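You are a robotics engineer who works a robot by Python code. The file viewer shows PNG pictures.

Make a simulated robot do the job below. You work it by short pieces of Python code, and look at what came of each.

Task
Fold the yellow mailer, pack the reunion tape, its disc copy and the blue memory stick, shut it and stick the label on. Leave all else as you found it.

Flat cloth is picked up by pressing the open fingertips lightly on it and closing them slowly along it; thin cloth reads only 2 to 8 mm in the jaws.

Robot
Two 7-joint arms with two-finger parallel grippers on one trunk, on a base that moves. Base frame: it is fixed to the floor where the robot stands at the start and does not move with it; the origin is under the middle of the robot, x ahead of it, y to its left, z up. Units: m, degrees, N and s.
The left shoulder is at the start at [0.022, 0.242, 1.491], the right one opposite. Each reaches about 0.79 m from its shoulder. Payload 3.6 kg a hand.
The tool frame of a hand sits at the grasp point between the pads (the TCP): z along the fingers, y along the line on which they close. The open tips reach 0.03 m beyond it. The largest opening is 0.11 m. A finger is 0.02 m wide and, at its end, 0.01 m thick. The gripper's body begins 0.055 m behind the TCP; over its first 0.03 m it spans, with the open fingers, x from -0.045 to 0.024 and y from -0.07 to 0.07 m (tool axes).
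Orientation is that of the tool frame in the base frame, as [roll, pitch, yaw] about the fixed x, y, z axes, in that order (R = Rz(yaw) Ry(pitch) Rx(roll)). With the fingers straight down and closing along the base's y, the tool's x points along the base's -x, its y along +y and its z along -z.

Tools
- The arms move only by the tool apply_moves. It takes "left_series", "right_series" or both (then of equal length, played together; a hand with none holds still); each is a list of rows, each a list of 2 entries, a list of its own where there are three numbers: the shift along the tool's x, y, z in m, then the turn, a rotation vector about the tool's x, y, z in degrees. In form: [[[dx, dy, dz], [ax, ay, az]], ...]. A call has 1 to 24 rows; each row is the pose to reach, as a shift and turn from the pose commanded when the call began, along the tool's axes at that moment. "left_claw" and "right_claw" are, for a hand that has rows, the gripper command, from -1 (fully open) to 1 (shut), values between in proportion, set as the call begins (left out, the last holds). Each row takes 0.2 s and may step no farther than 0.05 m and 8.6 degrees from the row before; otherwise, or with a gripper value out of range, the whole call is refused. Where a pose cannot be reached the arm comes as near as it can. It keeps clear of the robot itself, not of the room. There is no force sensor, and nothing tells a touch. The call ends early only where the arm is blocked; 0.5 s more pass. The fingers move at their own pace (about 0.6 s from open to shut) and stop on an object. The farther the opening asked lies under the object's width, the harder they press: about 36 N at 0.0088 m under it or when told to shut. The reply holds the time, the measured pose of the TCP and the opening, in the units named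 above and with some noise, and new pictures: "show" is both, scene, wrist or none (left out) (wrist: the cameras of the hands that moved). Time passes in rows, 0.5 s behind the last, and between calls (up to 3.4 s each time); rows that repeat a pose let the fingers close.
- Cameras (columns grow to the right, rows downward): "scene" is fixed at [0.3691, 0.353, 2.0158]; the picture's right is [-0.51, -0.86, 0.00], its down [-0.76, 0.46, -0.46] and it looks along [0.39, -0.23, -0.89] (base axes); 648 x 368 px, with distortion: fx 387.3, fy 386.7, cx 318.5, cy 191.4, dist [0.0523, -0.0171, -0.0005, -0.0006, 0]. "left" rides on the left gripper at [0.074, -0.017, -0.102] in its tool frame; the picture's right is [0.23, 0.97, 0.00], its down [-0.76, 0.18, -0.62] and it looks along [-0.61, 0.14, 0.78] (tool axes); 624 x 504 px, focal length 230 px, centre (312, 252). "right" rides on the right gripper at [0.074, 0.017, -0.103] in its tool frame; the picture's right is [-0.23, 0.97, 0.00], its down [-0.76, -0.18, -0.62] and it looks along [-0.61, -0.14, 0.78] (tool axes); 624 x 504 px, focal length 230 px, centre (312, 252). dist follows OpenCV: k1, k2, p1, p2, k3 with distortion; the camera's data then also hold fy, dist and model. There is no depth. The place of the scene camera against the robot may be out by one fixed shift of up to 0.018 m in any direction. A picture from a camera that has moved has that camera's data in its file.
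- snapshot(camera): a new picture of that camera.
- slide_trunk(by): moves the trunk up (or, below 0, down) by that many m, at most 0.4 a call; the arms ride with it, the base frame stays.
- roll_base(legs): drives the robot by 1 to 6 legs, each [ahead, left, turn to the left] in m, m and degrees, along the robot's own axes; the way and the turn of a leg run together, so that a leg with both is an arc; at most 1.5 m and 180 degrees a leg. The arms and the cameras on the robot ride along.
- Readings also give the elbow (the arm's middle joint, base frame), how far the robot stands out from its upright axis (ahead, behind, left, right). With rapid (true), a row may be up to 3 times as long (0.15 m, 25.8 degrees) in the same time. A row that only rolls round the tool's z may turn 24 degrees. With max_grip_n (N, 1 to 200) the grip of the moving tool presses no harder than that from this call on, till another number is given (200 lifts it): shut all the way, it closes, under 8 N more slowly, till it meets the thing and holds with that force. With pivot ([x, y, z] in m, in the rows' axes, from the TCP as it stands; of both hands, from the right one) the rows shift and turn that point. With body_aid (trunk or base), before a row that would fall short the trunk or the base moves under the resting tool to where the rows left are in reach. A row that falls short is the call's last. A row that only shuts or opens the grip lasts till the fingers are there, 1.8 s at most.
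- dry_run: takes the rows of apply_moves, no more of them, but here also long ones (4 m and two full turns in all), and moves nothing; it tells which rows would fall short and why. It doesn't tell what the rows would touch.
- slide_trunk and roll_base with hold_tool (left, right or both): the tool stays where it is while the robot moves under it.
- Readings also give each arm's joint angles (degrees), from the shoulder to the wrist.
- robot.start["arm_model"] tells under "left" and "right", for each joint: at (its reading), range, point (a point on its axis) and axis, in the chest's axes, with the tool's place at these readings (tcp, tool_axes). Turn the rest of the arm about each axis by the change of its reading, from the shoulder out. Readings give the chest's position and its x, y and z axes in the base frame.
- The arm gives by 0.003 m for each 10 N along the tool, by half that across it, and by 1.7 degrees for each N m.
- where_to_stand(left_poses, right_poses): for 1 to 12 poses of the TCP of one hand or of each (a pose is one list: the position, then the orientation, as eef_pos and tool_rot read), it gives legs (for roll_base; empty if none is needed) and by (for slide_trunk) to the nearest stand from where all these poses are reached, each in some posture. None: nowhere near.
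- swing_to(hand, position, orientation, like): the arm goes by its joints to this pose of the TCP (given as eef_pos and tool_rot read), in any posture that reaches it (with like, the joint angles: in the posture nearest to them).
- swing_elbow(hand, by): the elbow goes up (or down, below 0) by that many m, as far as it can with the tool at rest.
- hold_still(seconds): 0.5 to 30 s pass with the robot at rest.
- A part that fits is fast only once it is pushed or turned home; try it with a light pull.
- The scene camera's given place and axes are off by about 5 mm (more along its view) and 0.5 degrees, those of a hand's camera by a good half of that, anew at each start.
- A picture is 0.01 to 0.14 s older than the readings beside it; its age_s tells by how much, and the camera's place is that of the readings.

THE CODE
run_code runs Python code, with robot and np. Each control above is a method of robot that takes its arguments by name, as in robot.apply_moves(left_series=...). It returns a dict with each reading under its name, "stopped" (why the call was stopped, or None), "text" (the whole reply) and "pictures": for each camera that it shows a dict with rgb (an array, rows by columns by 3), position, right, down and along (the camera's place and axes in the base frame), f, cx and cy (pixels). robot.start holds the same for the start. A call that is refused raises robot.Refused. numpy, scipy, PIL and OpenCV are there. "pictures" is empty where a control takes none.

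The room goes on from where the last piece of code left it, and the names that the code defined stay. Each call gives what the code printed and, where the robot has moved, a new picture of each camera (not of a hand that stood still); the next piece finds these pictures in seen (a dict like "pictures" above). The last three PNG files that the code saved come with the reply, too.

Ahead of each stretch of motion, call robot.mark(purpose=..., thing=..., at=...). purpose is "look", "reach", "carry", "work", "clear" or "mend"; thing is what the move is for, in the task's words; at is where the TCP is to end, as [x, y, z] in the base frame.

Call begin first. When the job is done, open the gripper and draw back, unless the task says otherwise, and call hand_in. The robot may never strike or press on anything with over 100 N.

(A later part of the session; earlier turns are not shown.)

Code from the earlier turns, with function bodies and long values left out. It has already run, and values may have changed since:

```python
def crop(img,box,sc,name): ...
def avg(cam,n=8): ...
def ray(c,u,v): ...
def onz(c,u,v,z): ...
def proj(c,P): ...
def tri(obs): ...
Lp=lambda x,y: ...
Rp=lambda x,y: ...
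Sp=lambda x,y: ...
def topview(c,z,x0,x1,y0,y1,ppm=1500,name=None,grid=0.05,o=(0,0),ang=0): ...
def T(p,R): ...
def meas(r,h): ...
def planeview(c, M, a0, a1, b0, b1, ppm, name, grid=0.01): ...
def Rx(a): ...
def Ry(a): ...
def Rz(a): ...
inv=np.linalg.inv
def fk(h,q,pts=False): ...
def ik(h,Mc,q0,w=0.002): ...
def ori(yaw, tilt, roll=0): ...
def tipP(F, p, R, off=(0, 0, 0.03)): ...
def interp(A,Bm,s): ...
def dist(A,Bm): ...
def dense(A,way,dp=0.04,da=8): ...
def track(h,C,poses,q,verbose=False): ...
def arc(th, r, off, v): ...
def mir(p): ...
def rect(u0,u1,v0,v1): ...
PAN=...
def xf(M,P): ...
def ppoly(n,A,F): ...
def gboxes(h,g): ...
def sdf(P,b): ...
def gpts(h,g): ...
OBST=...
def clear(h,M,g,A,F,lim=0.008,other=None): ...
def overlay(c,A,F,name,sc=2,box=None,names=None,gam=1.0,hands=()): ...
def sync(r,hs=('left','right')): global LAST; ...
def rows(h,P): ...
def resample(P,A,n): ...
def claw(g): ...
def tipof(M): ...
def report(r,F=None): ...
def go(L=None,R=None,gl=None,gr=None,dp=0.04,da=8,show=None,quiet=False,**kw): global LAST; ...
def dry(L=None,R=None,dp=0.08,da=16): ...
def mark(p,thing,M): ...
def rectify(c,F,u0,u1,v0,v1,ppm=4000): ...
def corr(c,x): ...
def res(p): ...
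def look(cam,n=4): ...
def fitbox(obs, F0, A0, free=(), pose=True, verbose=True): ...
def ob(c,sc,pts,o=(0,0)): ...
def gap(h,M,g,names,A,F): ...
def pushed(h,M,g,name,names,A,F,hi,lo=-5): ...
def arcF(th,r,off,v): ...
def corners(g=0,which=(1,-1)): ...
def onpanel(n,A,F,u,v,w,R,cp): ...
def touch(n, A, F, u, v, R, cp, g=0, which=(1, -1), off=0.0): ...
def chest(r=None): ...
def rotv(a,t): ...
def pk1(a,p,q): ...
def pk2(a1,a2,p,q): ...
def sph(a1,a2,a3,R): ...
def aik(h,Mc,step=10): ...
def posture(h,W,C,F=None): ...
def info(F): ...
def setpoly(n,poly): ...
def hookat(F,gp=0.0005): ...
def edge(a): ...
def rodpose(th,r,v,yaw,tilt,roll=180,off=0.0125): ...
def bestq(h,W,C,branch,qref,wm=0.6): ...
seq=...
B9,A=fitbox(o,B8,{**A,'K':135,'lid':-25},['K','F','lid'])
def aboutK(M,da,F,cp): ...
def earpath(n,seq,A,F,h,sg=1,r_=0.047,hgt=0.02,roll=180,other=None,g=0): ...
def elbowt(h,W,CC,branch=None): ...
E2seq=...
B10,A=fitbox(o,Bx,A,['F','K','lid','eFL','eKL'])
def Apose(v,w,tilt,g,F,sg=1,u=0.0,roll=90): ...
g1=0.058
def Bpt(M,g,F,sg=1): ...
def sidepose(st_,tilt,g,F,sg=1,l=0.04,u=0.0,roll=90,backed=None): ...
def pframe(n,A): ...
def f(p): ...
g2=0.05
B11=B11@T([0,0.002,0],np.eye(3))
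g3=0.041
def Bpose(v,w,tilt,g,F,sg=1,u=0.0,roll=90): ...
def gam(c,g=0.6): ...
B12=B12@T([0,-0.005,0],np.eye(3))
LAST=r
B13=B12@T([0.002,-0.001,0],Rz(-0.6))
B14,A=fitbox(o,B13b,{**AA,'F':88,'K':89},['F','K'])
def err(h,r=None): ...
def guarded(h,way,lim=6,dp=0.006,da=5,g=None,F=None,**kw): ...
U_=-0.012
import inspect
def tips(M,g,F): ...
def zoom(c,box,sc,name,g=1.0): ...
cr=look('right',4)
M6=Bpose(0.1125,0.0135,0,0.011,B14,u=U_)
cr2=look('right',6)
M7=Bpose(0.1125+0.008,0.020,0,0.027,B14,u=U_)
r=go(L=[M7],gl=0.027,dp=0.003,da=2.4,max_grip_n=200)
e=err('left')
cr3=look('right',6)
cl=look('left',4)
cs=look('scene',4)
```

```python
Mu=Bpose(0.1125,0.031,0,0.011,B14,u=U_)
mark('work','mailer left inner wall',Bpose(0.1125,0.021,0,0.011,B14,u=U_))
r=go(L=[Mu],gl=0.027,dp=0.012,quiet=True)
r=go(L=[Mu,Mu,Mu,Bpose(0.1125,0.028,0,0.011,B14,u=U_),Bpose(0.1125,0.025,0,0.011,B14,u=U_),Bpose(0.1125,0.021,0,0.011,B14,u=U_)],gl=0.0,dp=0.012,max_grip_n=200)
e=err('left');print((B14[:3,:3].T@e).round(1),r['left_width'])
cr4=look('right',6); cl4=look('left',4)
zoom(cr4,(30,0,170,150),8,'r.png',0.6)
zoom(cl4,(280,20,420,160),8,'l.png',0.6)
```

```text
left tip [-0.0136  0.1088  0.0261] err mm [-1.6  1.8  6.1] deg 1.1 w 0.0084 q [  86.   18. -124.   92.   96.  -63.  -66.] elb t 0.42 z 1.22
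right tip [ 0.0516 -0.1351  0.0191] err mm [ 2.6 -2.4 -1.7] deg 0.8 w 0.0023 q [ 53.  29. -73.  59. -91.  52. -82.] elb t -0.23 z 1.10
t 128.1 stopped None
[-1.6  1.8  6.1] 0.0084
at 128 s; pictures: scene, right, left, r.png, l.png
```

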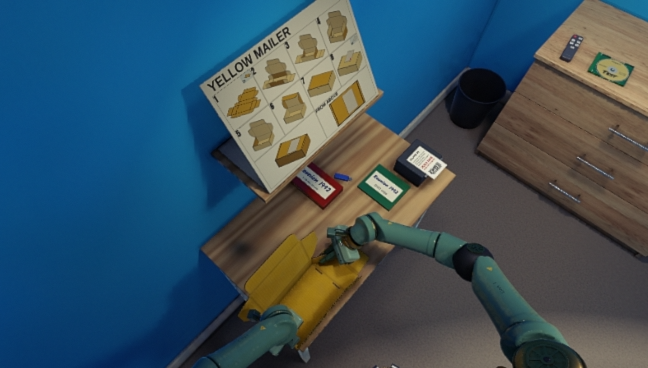

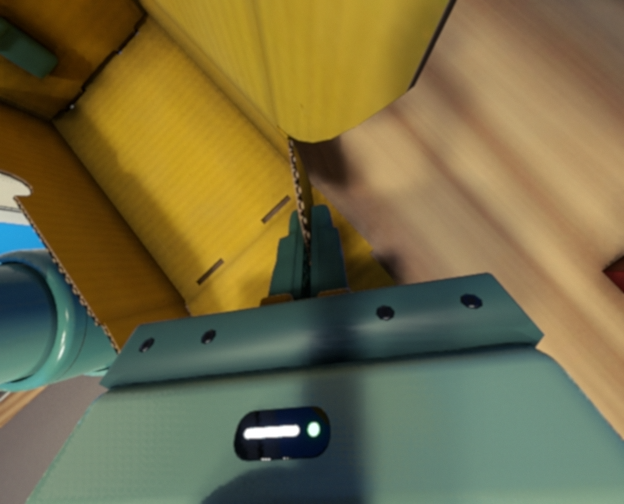

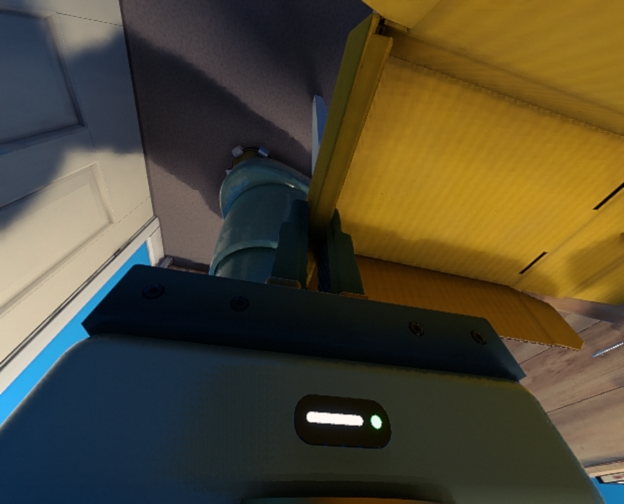

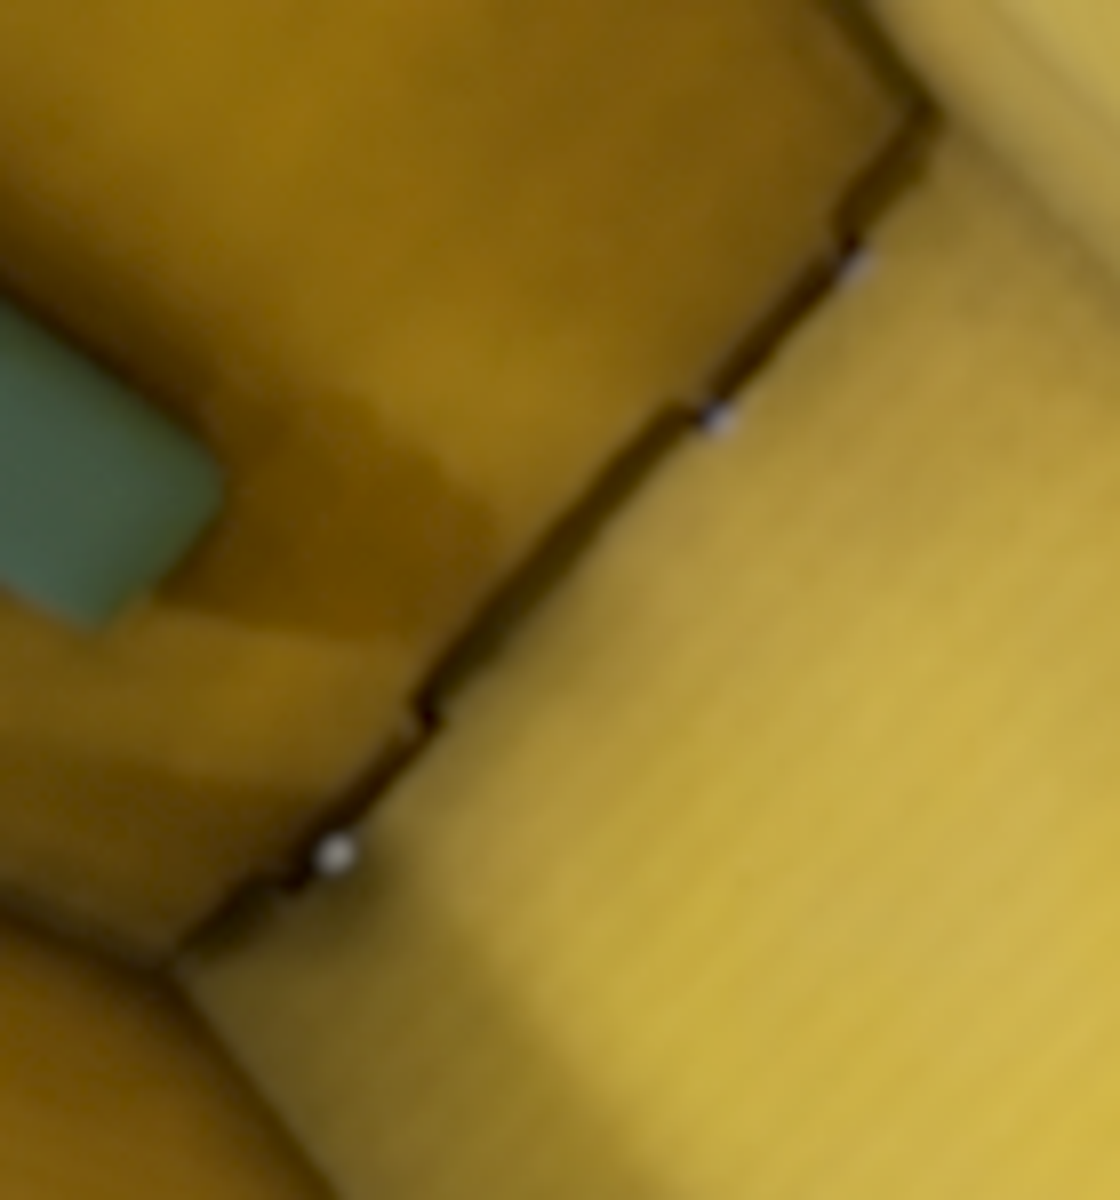

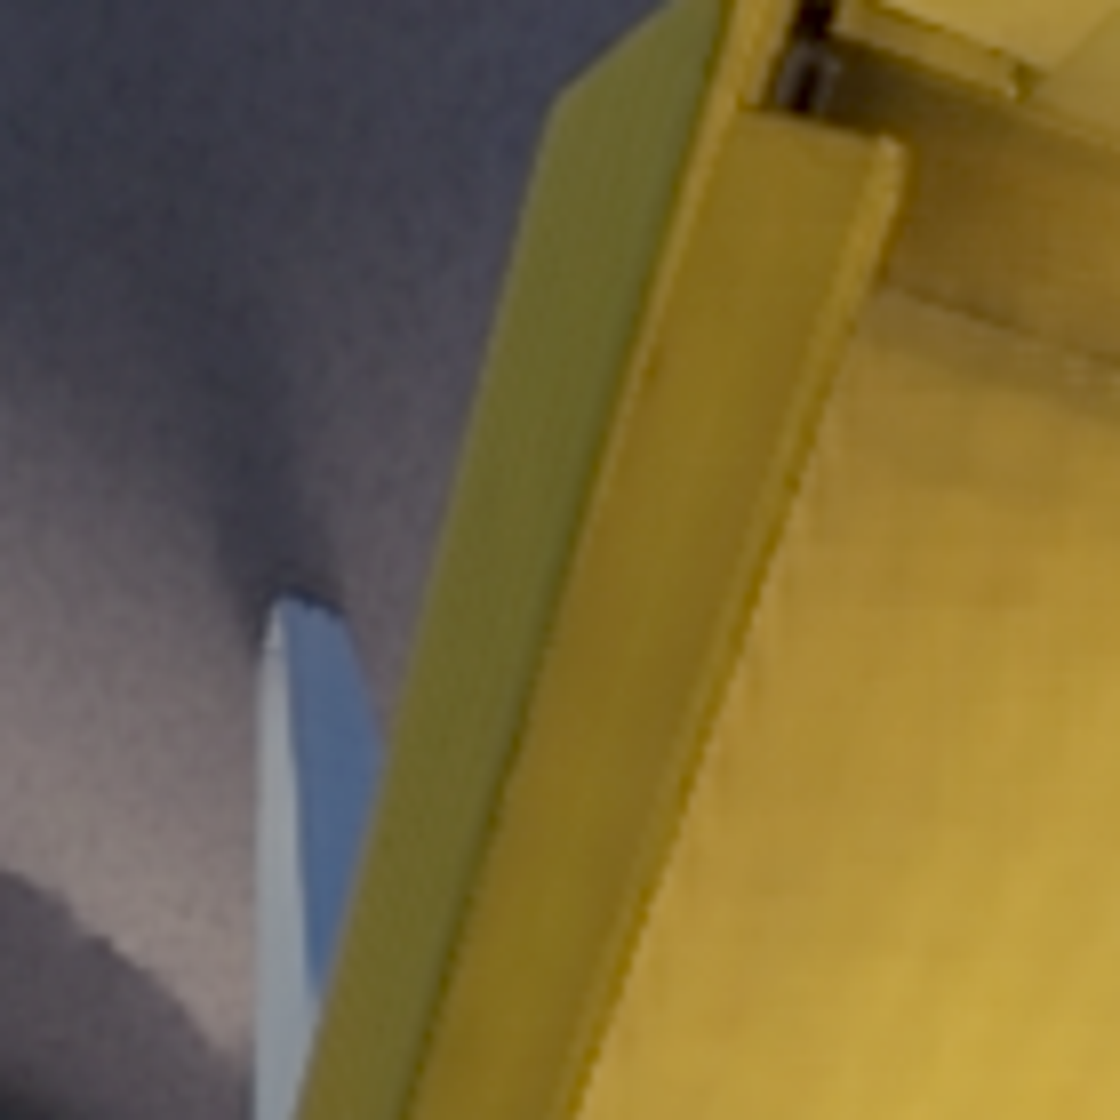

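```python
r=go(L=[Bpose(0.1125,0.0145,0,0.011,B14,u=U_)],gl=0.0,dp=0.003,max_grip_n=200)
e=err('left');print((B14[:3,:3].T@e).round(1),r['left_width'])
print(r['text'][:80], r['text'][-100:])
cr5=look('right',6); cl5=look('left',4)
zoom(cr5,(30,0,170,150),8,'r.png',0.6)
zoom(cl5,(280,0,420,140),8,'l.png',0.6)
```

```text
left tip [-0.0136  0.1087  0.0259] err mm [-1.6  1.7 12.4] deg 1.1 w 0.0085 q [  86.   18. -124.   92.   97.  -63.  -66.] elb t 0.42 z 1.23
right tip [ 0.0512 -0.1353  0.0194] err mm [ 2.2 -2.6 -1.4] deg 1.0 w 0.0023 q [ 53.  29. -73.  59. -91.  51. -82.] elb t -0.23 z 1.10
t 128.9 stopped None
[-1.6  1.7 12.4] 0.0085
t: 128.9
left_eef_pos: [0.5415, 0.3586, 0.8602]
left_tool_rot: [179.9, 0.5, 19.5 3, 1.2876]
chest axes: [[0.9967, 0.0392, -0.0705], [-0.0393, 0.9992, 0.0], [0.0705, 0.0028, 0.9975]]
at 129 s; pictures: scene, r.png, l.png
```

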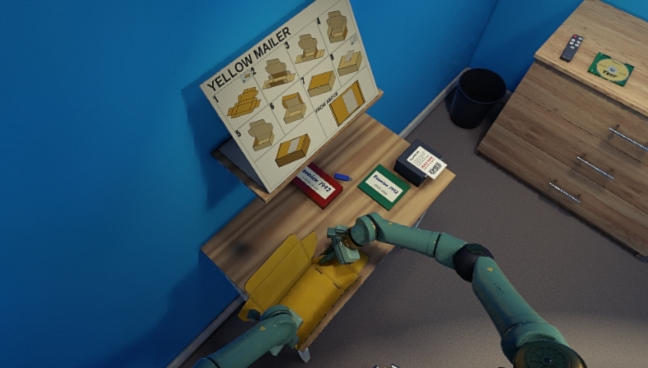

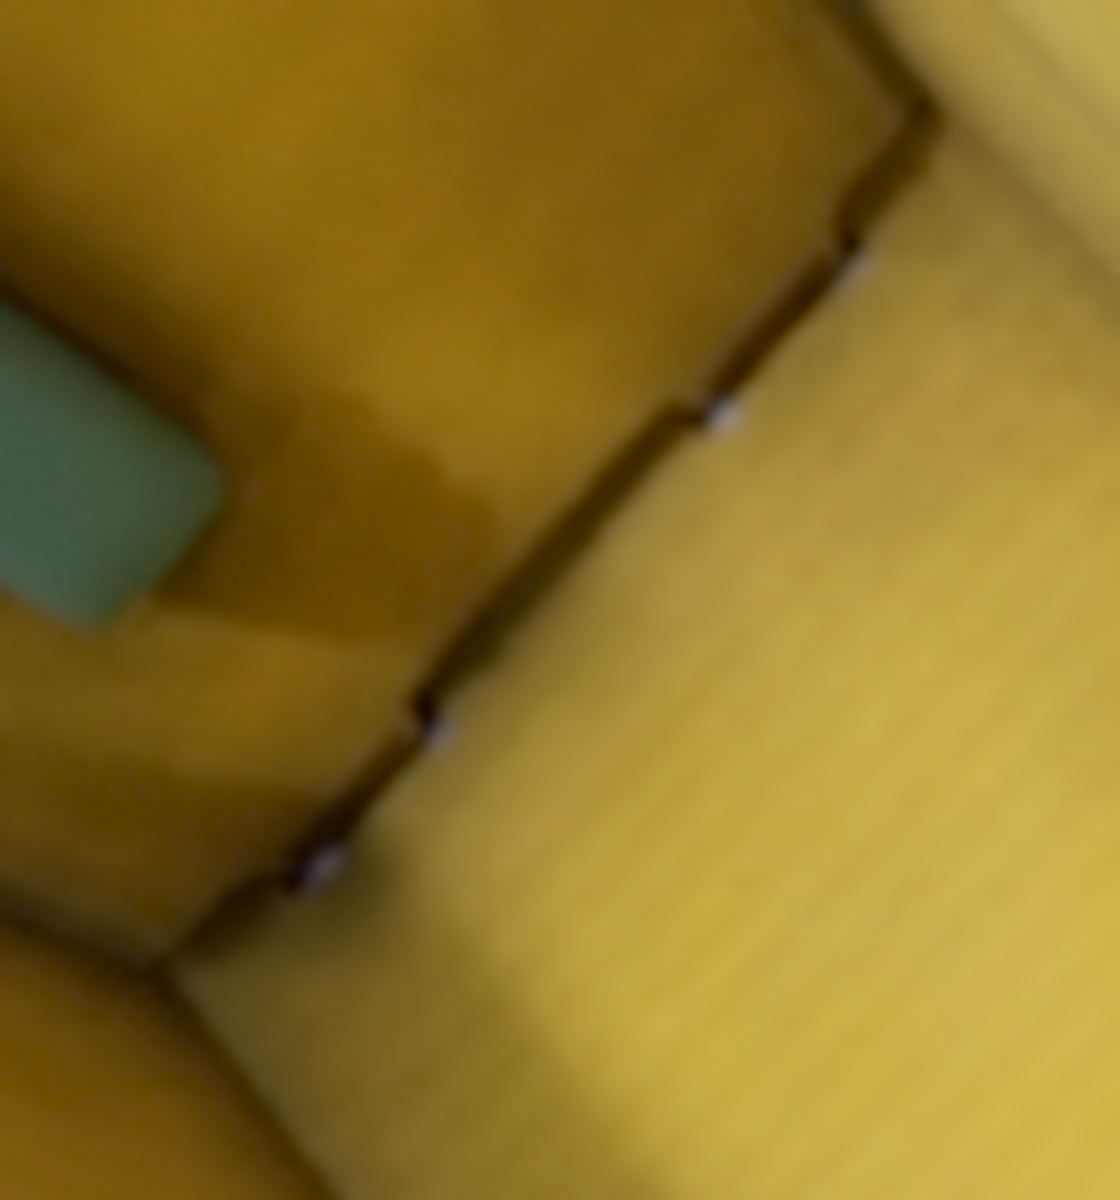

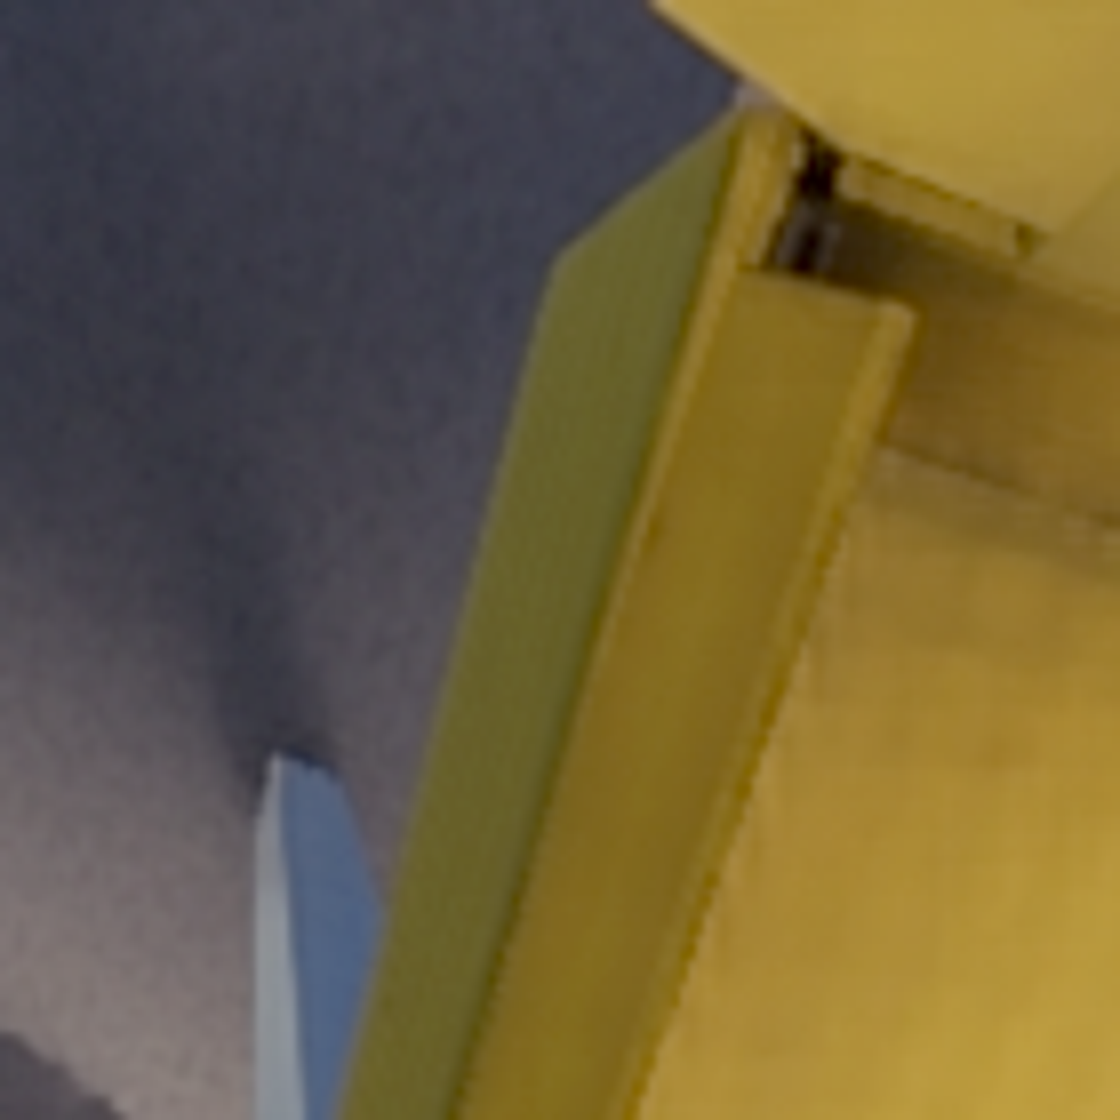

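```python
r=go(L=[Bpose(0.1125,0.0145,0,0.011,B14,u=U_)]*2+[Bpose(0.1125,0.0105,0,0.011,B14,u=U_)],gl=0.0,dp=0.0011,max_grip_n=25)
e=err('left');print((B14[:3,:3].T@e).round(1),r['left_width'])
print(r['text'][:80], r['text'][-100:])
cr6=look('right',6); cl6=look('left',4)
zoom(cr6,(30,0,170,150),8,'r.png',0.6)
zoom(cl6,(280,0,420,140),8,'l.png',0.6)
```

```text
left tip [-0.0125  0.1092  0.0193] err mm [-0.5  2.2  9.8] deg 0.6 w 0.009 q [  85.   18. -124.   91.   95.  -62.  -66.] elb t 0.42 z 1.22
right tip [ 0.0513 -0.1353  0.0194] err mm [ 2.3 -2.6 -1.4] deg 0.7 w 0.0023 q [ 53.  29. -73.  60. -91.  52. -82.] elb t -0.23 z 1.10
t 130.4 stopped None
[-0.5  2.2  9.8] 0.009
t: 130.4
left_eef_pos: [0.5423, 0.3594, 0.8536]
left_tool_rot: [179.9, 0.3, 19.9  1.2863]
chest axes: [[0.9967, 0.039, -0.0714], [-0.0391, 0.9992, 0.0001], [0.0713, 0.0027, 0.9974]]
at 130 s; pictures: scene, left, r.png, l.png
```

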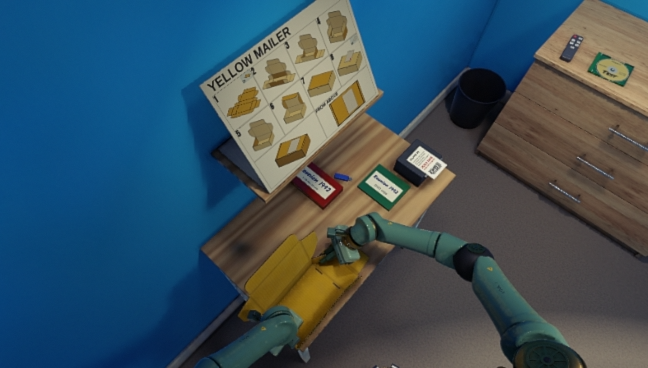

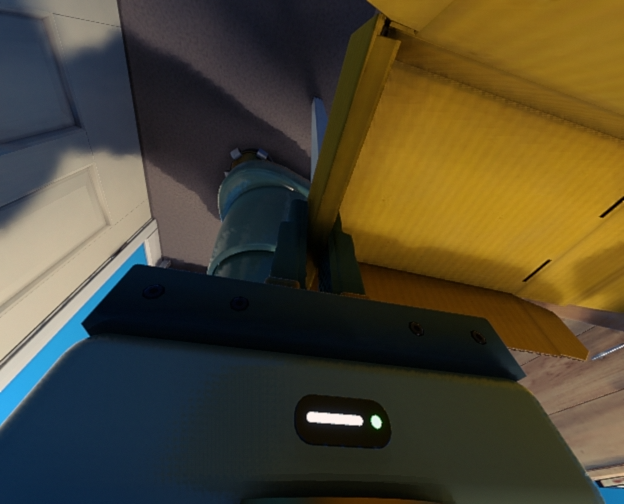

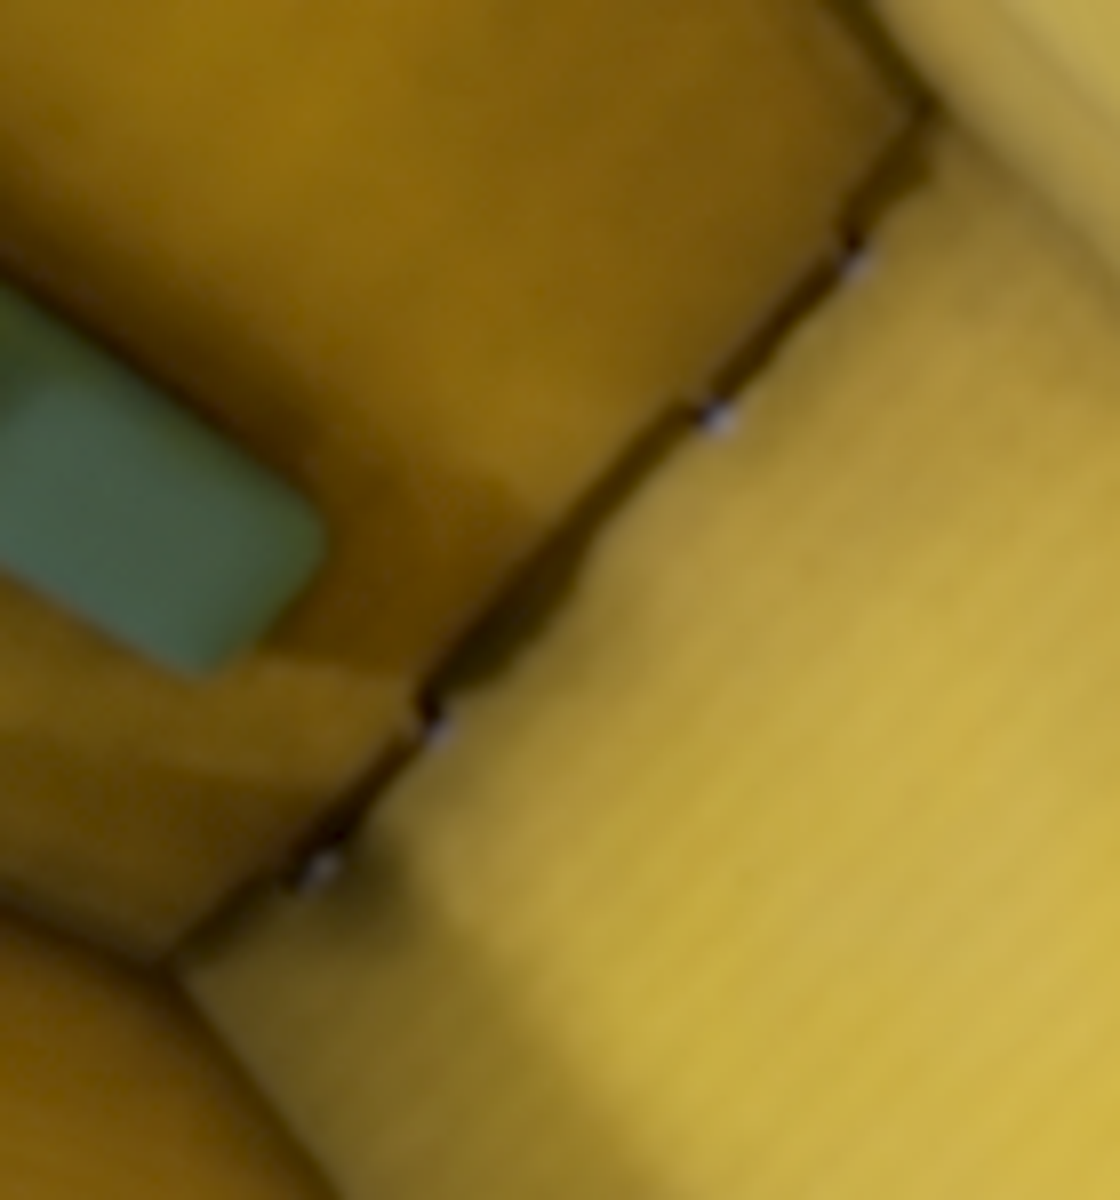

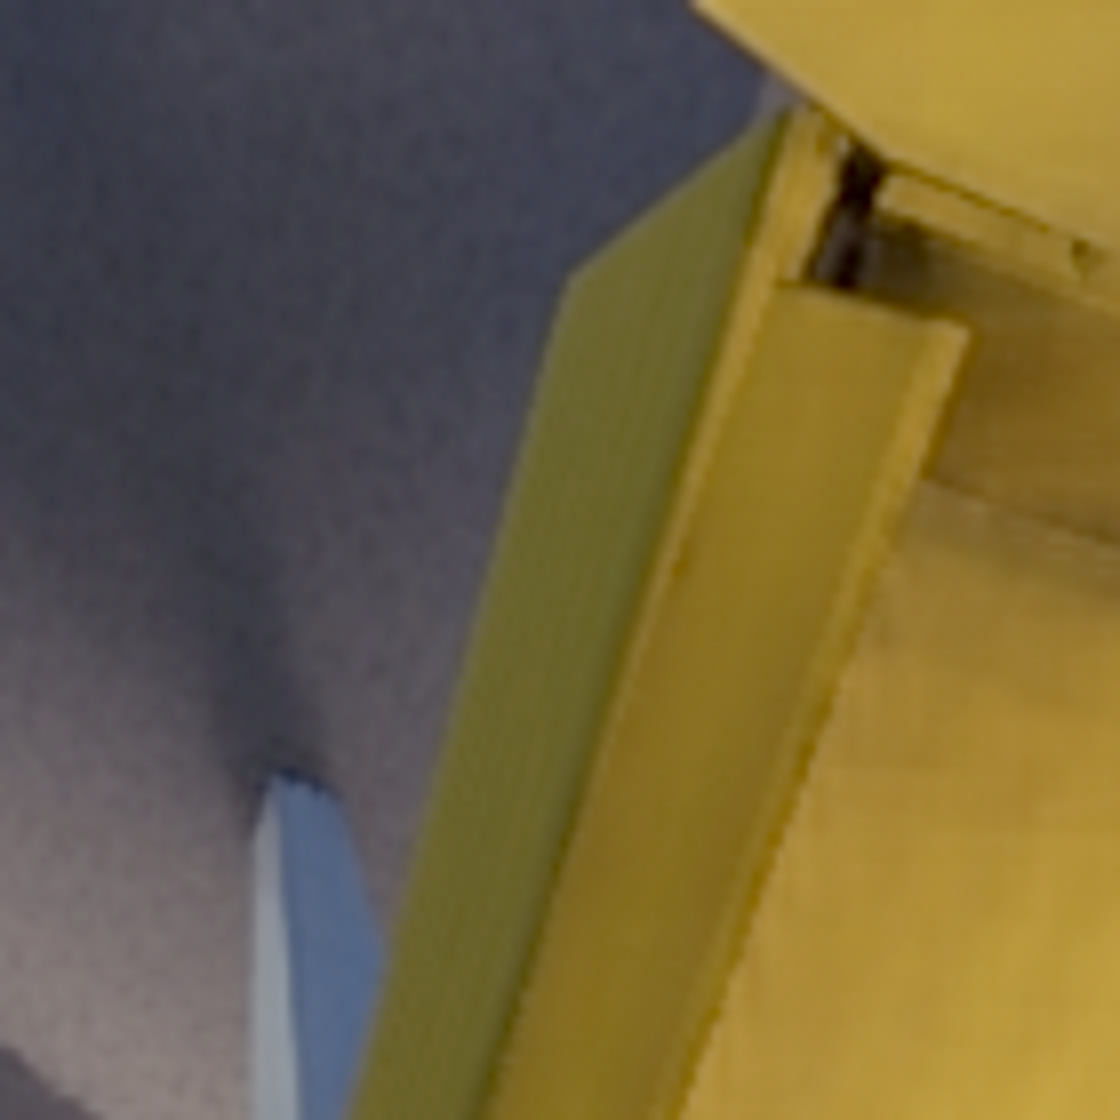

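```python
Mr=Bpose(0.1105+0.0125,0.022,0,0.025,B14,u=U_)
mark('work','mailer left inner wall',Mr)
r=go(L=[Mr],gl=0.025,dp=0.007,max_grip_n=200)
e=err('left');print((B14[:3,:3].T@e).round(1),r['left_width'])
cr7=look('right',6); cl7=look('left',4)
zoom(cr7,(30,0,170,150),8,'r.png',0.6)
zoom(cl7,(280,0,420,140),8,'l.png',0.6)
```

```text
left tip [-0.0127  0.1127  0.019 ] err mm [-0.7  2.2 -2. ] deg 0.6 w 0.0251 q [  85.   18. -125.   92.   95.  -63.  -65.] elb t 0.42 z 1.22
right tip [ 0.0503 -0.1308  0.0188] err mm [ 1.3  1.9 -2. ] deg 0.3 w 0.0023 q [ 53.  29. -73.  60. -91.  52. -82.] elb t -0.23 z 1.10
t 131.6 stopped None
[-0.7  2.2 -2. ] 0.0251
at 132 s; pictures: scene, right, left, r.png, l.png
```

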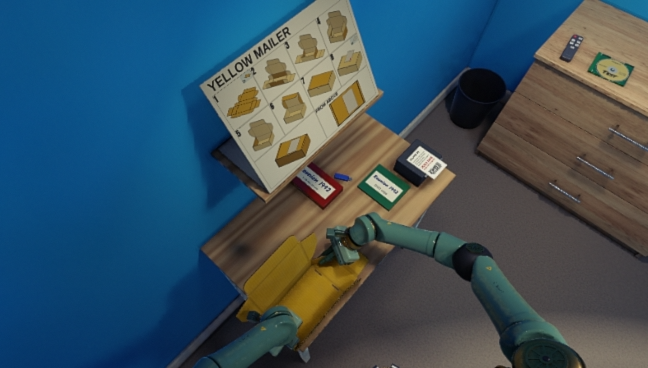

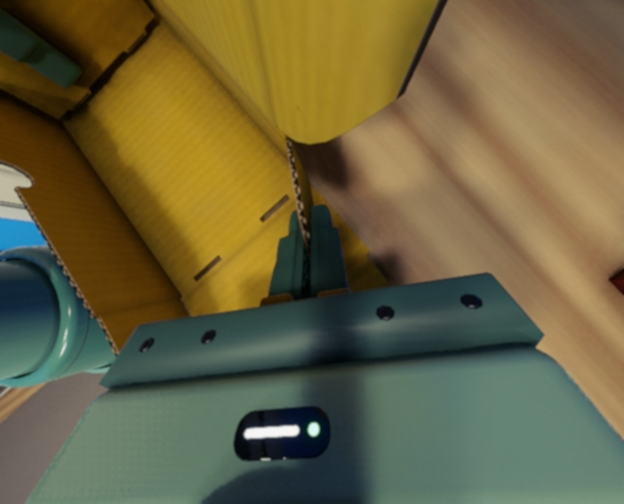

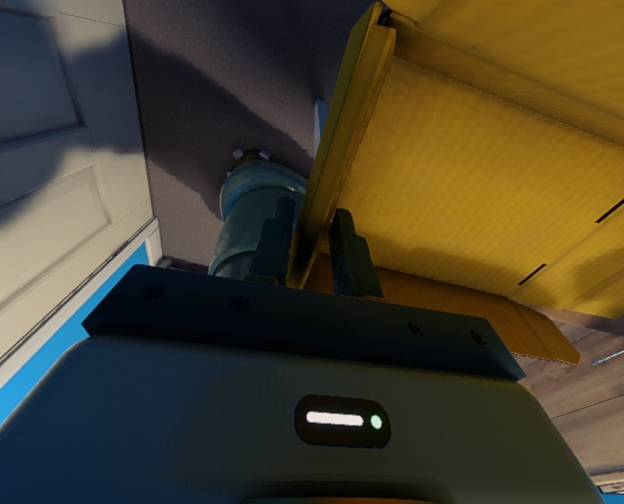

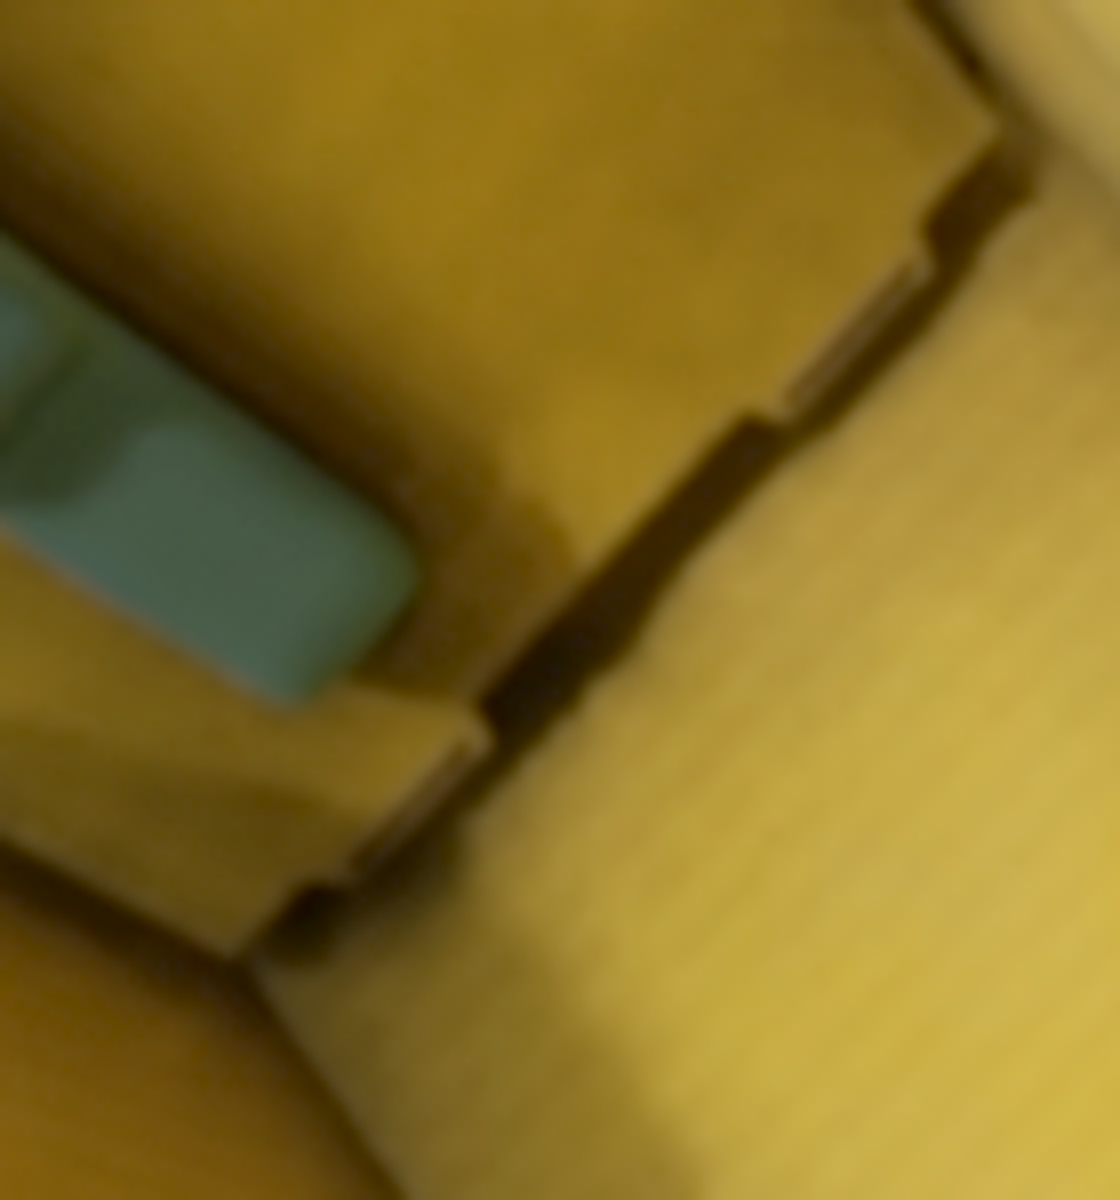

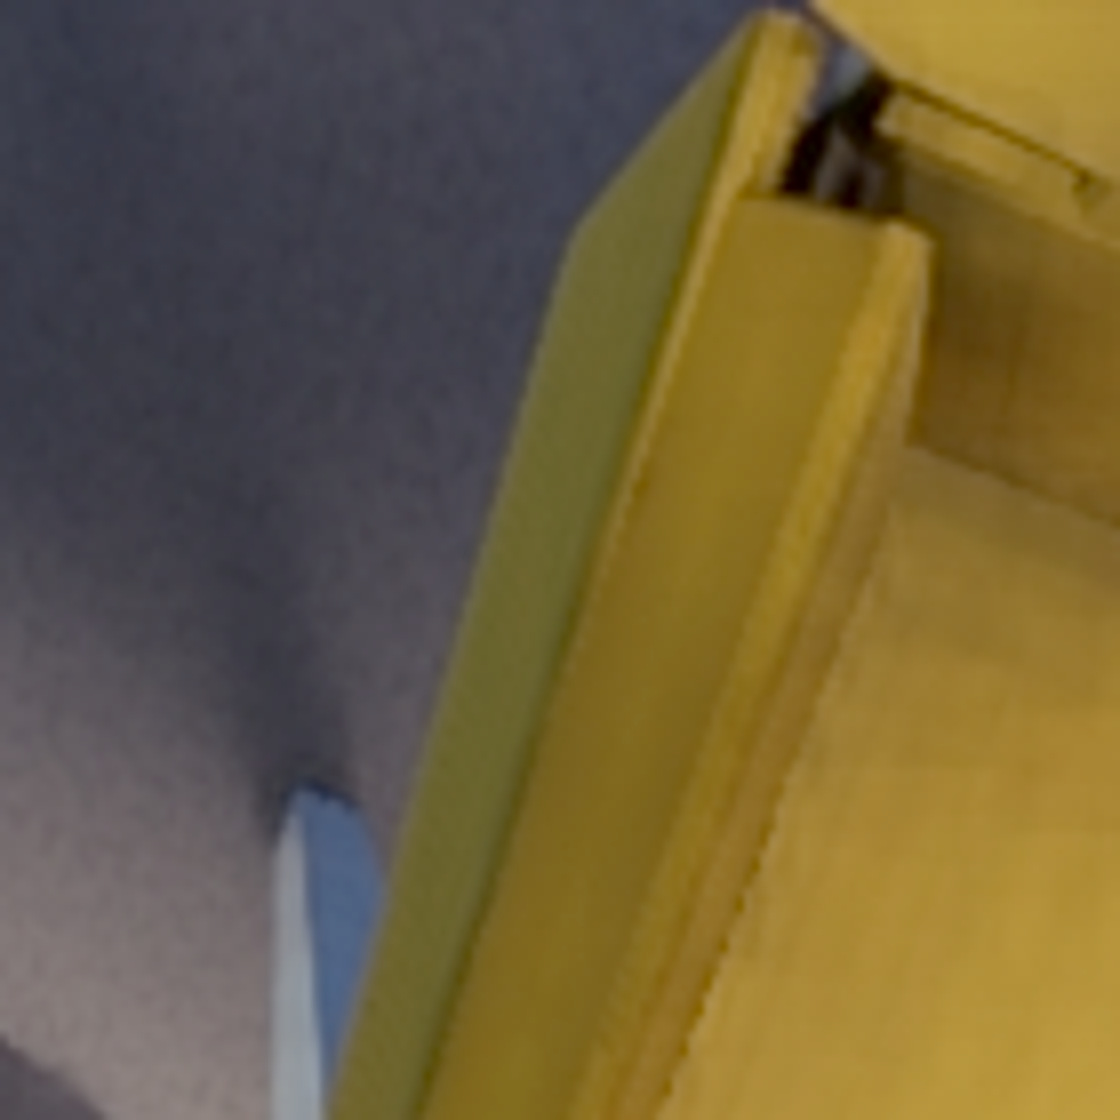

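```python
ks=[k for k in globals() if not k.startswith('_')]
print(ks)
for k in ['SV','SA','SB','OBST']:
    v=globals()[k]; print(k,type(v), (list(v.keys()) if isinstance(v,dict) else (len(v) if hasattr(v,'__len__') else v)))
print(OBST)
```

```text
['robot', 'np', 'seen', 'Image', 'cv2', 's', 'k', 'crop', 'Rot', 'avg', 'ray', 'onz', 'proj', 'tri', 'S0', 'L0', 'R0', 'Lp', 'Rp', 'Sp', 'ImageDraw', 'topview', 'im', 'nm', 'x', 'y', 'z', 'T', 'meas', 'st', 'planeview', 'M', 'P', 'L1', 'n', 'uv', 'p', 'r', 'least_squares', 'Slerp', 'AM', 'Rx', 'Ry', 'Rz', 'inv', 'fk', 'ik', 'ori', 'tipP', 'interp', 'dist', 'dense', 'track', 'ZT', 'B0', 'B1', 'Cst', 'D', 'hz', 'C', 'start', 'wayR', 'Q', 'w', 'roll', 'wayL', 'q', 'A', 'W', 'tt', 'arc', 'rel', 'lat', 'Rb', 'el', 'mir', 'rect', 'earB', 'earF', 'wing', 'PAN', 's_', 'sg', 'm', 'pframe', 'xf', 'ppoly', 'SAMP', 'n_', 'a', 'b', 'c', 'poly', 'pts', 'i', 'u', 'v', 'gboxes', 'sdf', 'gpts', 'TF', 'OBST', 'clear', 'overlay', 'CMD', 'LAST', 'sync', 'rows', 'resample', 'claw', 'tipof', 'report', 'go', 'dry', 'mark', 'BOX', 'pS', 'Sf', 'S_0', 'hovL', 'hovR', 'preL', 'preR', 'd', 'R1', 'R2', 'L2', 'R3', 'R4', 'rectify', 'Bt', 'OBS', 'tiles', 'row', 'su', 'sv', 'U', 'V', 'f', 'bg', 'wgt', 'prof', 'us', 'v0', 'h', 'c0', 'corr', 'FO', 'C0', 'FP', 'SO', 'res', 'CAL', 'look', 'holdR', 'cR', 'cL', 'cS', 'fitbox', 'ob', 'SV', 'SA', 'SB', 'o', 'B2', 'cur', 'P1', 'P2', 'B3', 'gap', 'pushed', 'arcF', 'oF', 'app', 'swp', 'th', 'v_', 'cL1', 'B4', 'tl', 'B5', 'corners', 'Mm', 'Pf', 'cs', 'cp', 'rr', 'onpanel', 'Rl', 'way', 'TH', 'touch', 'appL', 'an', 'swp2', 'M2', 'chest', 'yaw', 'rotv', 'pk1', 'pk2', 'sph', 'aik', 'posture', 'Clow', 'CC', 'B6', 'B7', 'info', 'relR', 'Bg', 'hook', 'Fs', 'F', 'setpoly', 'Rw', 'hookat', 'H', 'R7', 'B8', 'R8', 'holdL', 'Rr',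 'pr', 'edge', 'rodpose', 'dz', 'bestq', 'up', 'hov', 'q0', 'q1', 'q2', 'E', 'seq', 'e', 'SW', 'r_', 'yw', 'lid', 'AA', 'R', 'cpK', 'SW2', 'B9', 'aboutK', 'earpath', 'oth', 'E1', 'E2seq', 'holdR2', 'E2', 'Apose', 'SP', 'elbowt', 'back', 'right', 'Bx', 'G', 'B10', 'sidepose', 'g1', 'Bpt', 'st_', 'bk', 't', 'iw', 'B11', 'g2', 'g3', 'Bpose', 'W1', 'W2', 'W3', 'g', 'gam', 'B12', 'RF', 'RK', 'wayK', 'WL', 'Hf', 'WF', 'B13', 'WK', 'B13b', 'B14', 'err', 'guarded', 'U_', 'ok', 'inspect', 'nme', 'cl', 'cr', 'tips', 'M1', 'zoom', 'M3', 'M4', 'M5', 'M6', 'cr2', 'M7', 'cr3', 'Mu', 'cr4', 'cl4', 'cr5', 'cl5', 'cr6', 'cl6', 'Mr', 'cr7', 'cl7']
SV <class 'float'> 0.1033
SA <class 'float'> 0.022
SB <class 'float'> 0.049
OBST <class 'dict'> ['table', 'shelf', 'door', 'wall']
{'table': array([[ 0.  ,  0.46],
       [-0.79,  0.  ],
       [-0.03,  0.  ]]), 'shelf': array([[ 0.262,  0.48 ],
       [-0.65 , -0.16 ],
       [ 0.32 ,  0.75 ]]), 'door': array([[-1.  ,  0.5 ],
       [ 0.52,  0.7 ],
       [-0.8 ,  1.2 ]]), 'wall': array([[ 0.465,  0.6  ],
       [-2.   ,  1.   ],
       [-0.8  ,  1.2  ]])}
at 132 s; pictures: none, as the robot has not moved
```

```python
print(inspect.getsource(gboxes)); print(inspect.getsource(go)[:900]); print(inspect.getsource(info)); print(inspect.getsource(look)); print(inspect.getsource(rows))
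def desc(M,F):
    X=inv(F)@M; z=X[:3,2]
    return 'tip %s tilt %.0f head %.0f xaxis %s'%(np.round(xf(inv(F),tipof(M))[0],3),np.degrees(np.arccos(-z[2])),np.degrees(np.arctan2(z[1],z[0])),np.round(X[:3,0],2))
for k,F_ in [('E1',B9),('E2',B9),('SP',B10),('W1',B11),('W2',B11),('W3',B11),('WL',B12),('WF',B12),('WK',B13),('wayK',B12)]:
    v=globals()[k]
    print(k,type(v))
    try:
        vv=v if isinstance(v,list) else [v]
        for M in vv:
            if isinstance(M,tuple): M=M[0]
            print('   ',desc(M,F_))
    except Exception as e: print(e, v)
print(g1,g2,g3,E2seq,seq)
```

```text
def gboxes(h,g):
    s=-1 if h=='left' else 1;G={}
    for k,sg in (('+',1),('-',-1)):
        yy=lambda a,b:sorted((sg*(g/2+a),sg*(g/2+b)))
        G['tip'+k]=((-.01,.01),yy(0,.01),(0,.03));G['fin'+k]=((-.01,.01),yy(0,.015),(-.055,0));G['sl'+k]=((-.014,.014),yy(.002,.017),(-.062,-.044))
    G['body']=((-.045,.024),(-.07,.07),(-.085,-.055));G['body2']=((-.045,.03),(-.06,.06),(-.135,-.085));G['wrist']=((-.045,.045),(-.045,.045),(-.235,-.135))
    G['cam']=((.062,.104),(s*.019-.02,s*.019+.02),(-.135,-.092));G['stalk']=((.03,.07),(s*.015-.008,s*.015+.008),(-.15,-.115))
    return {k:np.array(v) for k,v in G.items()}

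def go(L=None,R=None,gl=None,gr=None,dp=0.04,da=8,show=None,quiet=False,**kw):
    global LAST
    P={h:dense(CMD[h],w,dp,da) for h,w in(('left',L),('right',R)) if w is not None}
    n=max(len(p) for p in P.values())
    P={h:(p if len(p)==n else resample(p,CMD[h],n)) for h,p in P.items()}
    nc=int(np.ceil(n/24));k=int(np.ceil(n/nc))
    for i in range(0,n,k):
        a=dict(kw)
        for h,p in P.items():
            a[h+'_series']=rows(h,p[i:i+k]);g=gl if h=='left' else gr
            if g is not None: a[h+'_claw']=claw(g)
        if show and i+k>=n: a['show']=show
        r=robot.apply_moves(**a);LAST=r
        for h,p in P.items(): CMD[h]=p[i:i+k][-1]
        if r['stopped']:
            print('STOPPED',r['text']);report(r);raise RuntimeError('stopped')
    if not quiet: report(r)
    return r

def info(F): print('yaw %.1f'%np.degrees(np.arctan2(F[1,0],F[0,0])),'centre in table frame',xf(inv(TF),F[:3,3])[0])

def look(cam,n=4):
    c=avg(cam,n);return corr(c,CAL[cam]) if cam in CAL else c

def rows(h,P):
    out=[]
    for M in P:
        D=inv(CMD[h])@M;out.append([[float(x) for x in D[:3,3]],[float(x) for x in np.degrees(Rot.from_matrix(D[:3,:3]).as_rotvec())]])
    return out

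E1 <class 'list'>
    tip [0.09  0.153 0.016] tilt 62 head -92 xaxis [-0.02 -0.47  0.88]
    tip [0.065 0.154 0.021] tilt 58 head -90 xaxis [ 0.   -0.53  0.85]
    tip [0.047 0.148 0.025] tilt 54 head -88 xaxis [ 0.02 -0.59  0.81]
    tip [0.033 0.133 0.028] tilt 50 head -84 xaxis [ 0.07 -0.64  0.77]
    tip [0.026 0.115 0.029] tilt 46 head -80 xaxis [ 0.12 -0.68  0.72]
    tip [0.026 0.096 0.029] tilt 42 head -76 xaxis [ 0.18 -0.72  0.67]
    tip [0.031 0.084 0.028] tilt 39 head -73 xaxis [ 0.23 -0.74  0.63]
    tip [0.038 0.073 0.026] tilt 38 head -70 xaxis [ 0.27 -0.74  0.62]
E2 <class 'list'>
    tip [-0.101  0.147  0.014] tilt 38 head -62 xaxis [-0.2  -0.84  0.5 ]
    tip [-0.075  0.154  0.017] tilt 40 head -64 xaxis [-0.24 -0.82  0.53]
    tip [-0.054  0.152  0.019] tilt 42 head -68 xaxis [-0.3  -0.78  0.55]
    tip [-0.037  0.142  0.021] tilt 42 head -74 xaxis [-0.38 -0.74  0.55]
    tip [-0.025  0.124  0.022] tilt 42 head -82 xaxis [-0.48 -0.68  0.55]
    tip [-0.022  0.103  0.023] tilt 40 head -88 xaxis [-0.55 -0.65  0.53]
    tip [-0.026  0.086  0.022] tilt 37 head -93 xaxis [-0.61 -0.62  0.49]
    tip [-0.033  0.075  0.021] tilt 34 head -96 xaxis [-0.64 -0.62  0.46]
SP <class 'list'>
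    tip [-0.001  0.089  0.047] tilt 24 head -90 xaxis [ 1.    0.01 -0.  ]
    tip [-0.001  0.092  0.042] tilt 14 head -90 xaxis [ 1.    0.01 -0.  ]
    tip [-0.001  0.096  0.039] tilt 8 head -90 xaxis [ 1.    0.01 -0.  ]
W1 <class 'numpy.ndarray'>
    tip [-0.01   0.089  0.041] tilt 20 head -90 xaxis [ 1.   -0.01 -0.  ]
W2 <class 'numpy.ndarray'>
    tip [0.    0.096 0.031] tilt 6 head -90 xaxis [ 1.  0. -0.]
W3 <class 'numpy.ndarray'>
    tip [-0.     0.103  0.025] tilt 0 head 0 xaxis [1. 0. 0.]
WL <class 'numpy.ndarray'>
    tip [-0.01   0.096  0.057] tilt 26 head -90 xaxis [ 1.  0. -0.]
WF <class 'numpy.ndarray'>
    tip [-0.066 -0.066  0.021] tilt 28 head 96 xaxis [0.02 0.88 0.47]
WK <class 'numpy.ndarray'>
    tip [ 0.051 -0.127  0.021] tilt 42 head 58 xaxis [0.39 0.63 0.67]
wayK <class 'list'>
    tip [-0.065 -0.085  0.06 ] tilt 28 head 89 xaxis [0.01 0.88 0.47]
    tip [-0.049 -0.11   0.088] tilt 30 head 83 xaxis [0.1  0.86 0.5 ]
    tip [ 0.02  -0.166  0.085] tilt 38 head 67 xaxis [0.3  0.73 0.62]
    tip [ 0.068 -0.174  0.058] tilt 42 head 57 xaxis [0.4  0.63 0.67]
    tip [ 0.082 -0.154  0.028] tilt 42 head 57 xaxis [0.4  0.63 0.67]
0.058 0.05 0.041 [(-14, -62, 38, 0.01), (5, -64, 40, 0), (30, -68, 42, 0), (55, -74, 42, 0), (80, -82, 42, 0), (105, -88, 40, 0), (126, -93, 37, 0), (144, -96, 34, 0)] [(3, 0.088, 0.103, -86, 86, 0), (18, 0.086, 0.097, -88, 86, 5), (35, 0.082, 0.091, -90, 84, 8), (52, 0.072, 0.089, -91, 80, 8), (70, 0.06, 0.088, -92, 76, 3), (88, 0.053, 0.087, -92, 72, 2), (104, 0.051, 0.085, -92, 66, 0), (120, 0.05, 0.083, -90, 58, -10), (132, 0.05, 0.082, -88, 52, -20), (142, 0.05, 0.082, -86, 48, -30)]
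at 132 s; pictures: none, as the robot has not moved
```

```python
zoom(cr6,(0,0,320,360),3.5,'r.png',0.6)
zoom(cl6,(300,0,624,380),3.3,'l.png',0.6)
print(xf(inv(B14),cr6['position']),xf(inv(B14),cl6['position']))
```

```text
[[ 0.0466 -0.1701  0.1653]] [[0.0621 0.1226 0.1534]]
at 132 s; pictures: r.png, l.png
```

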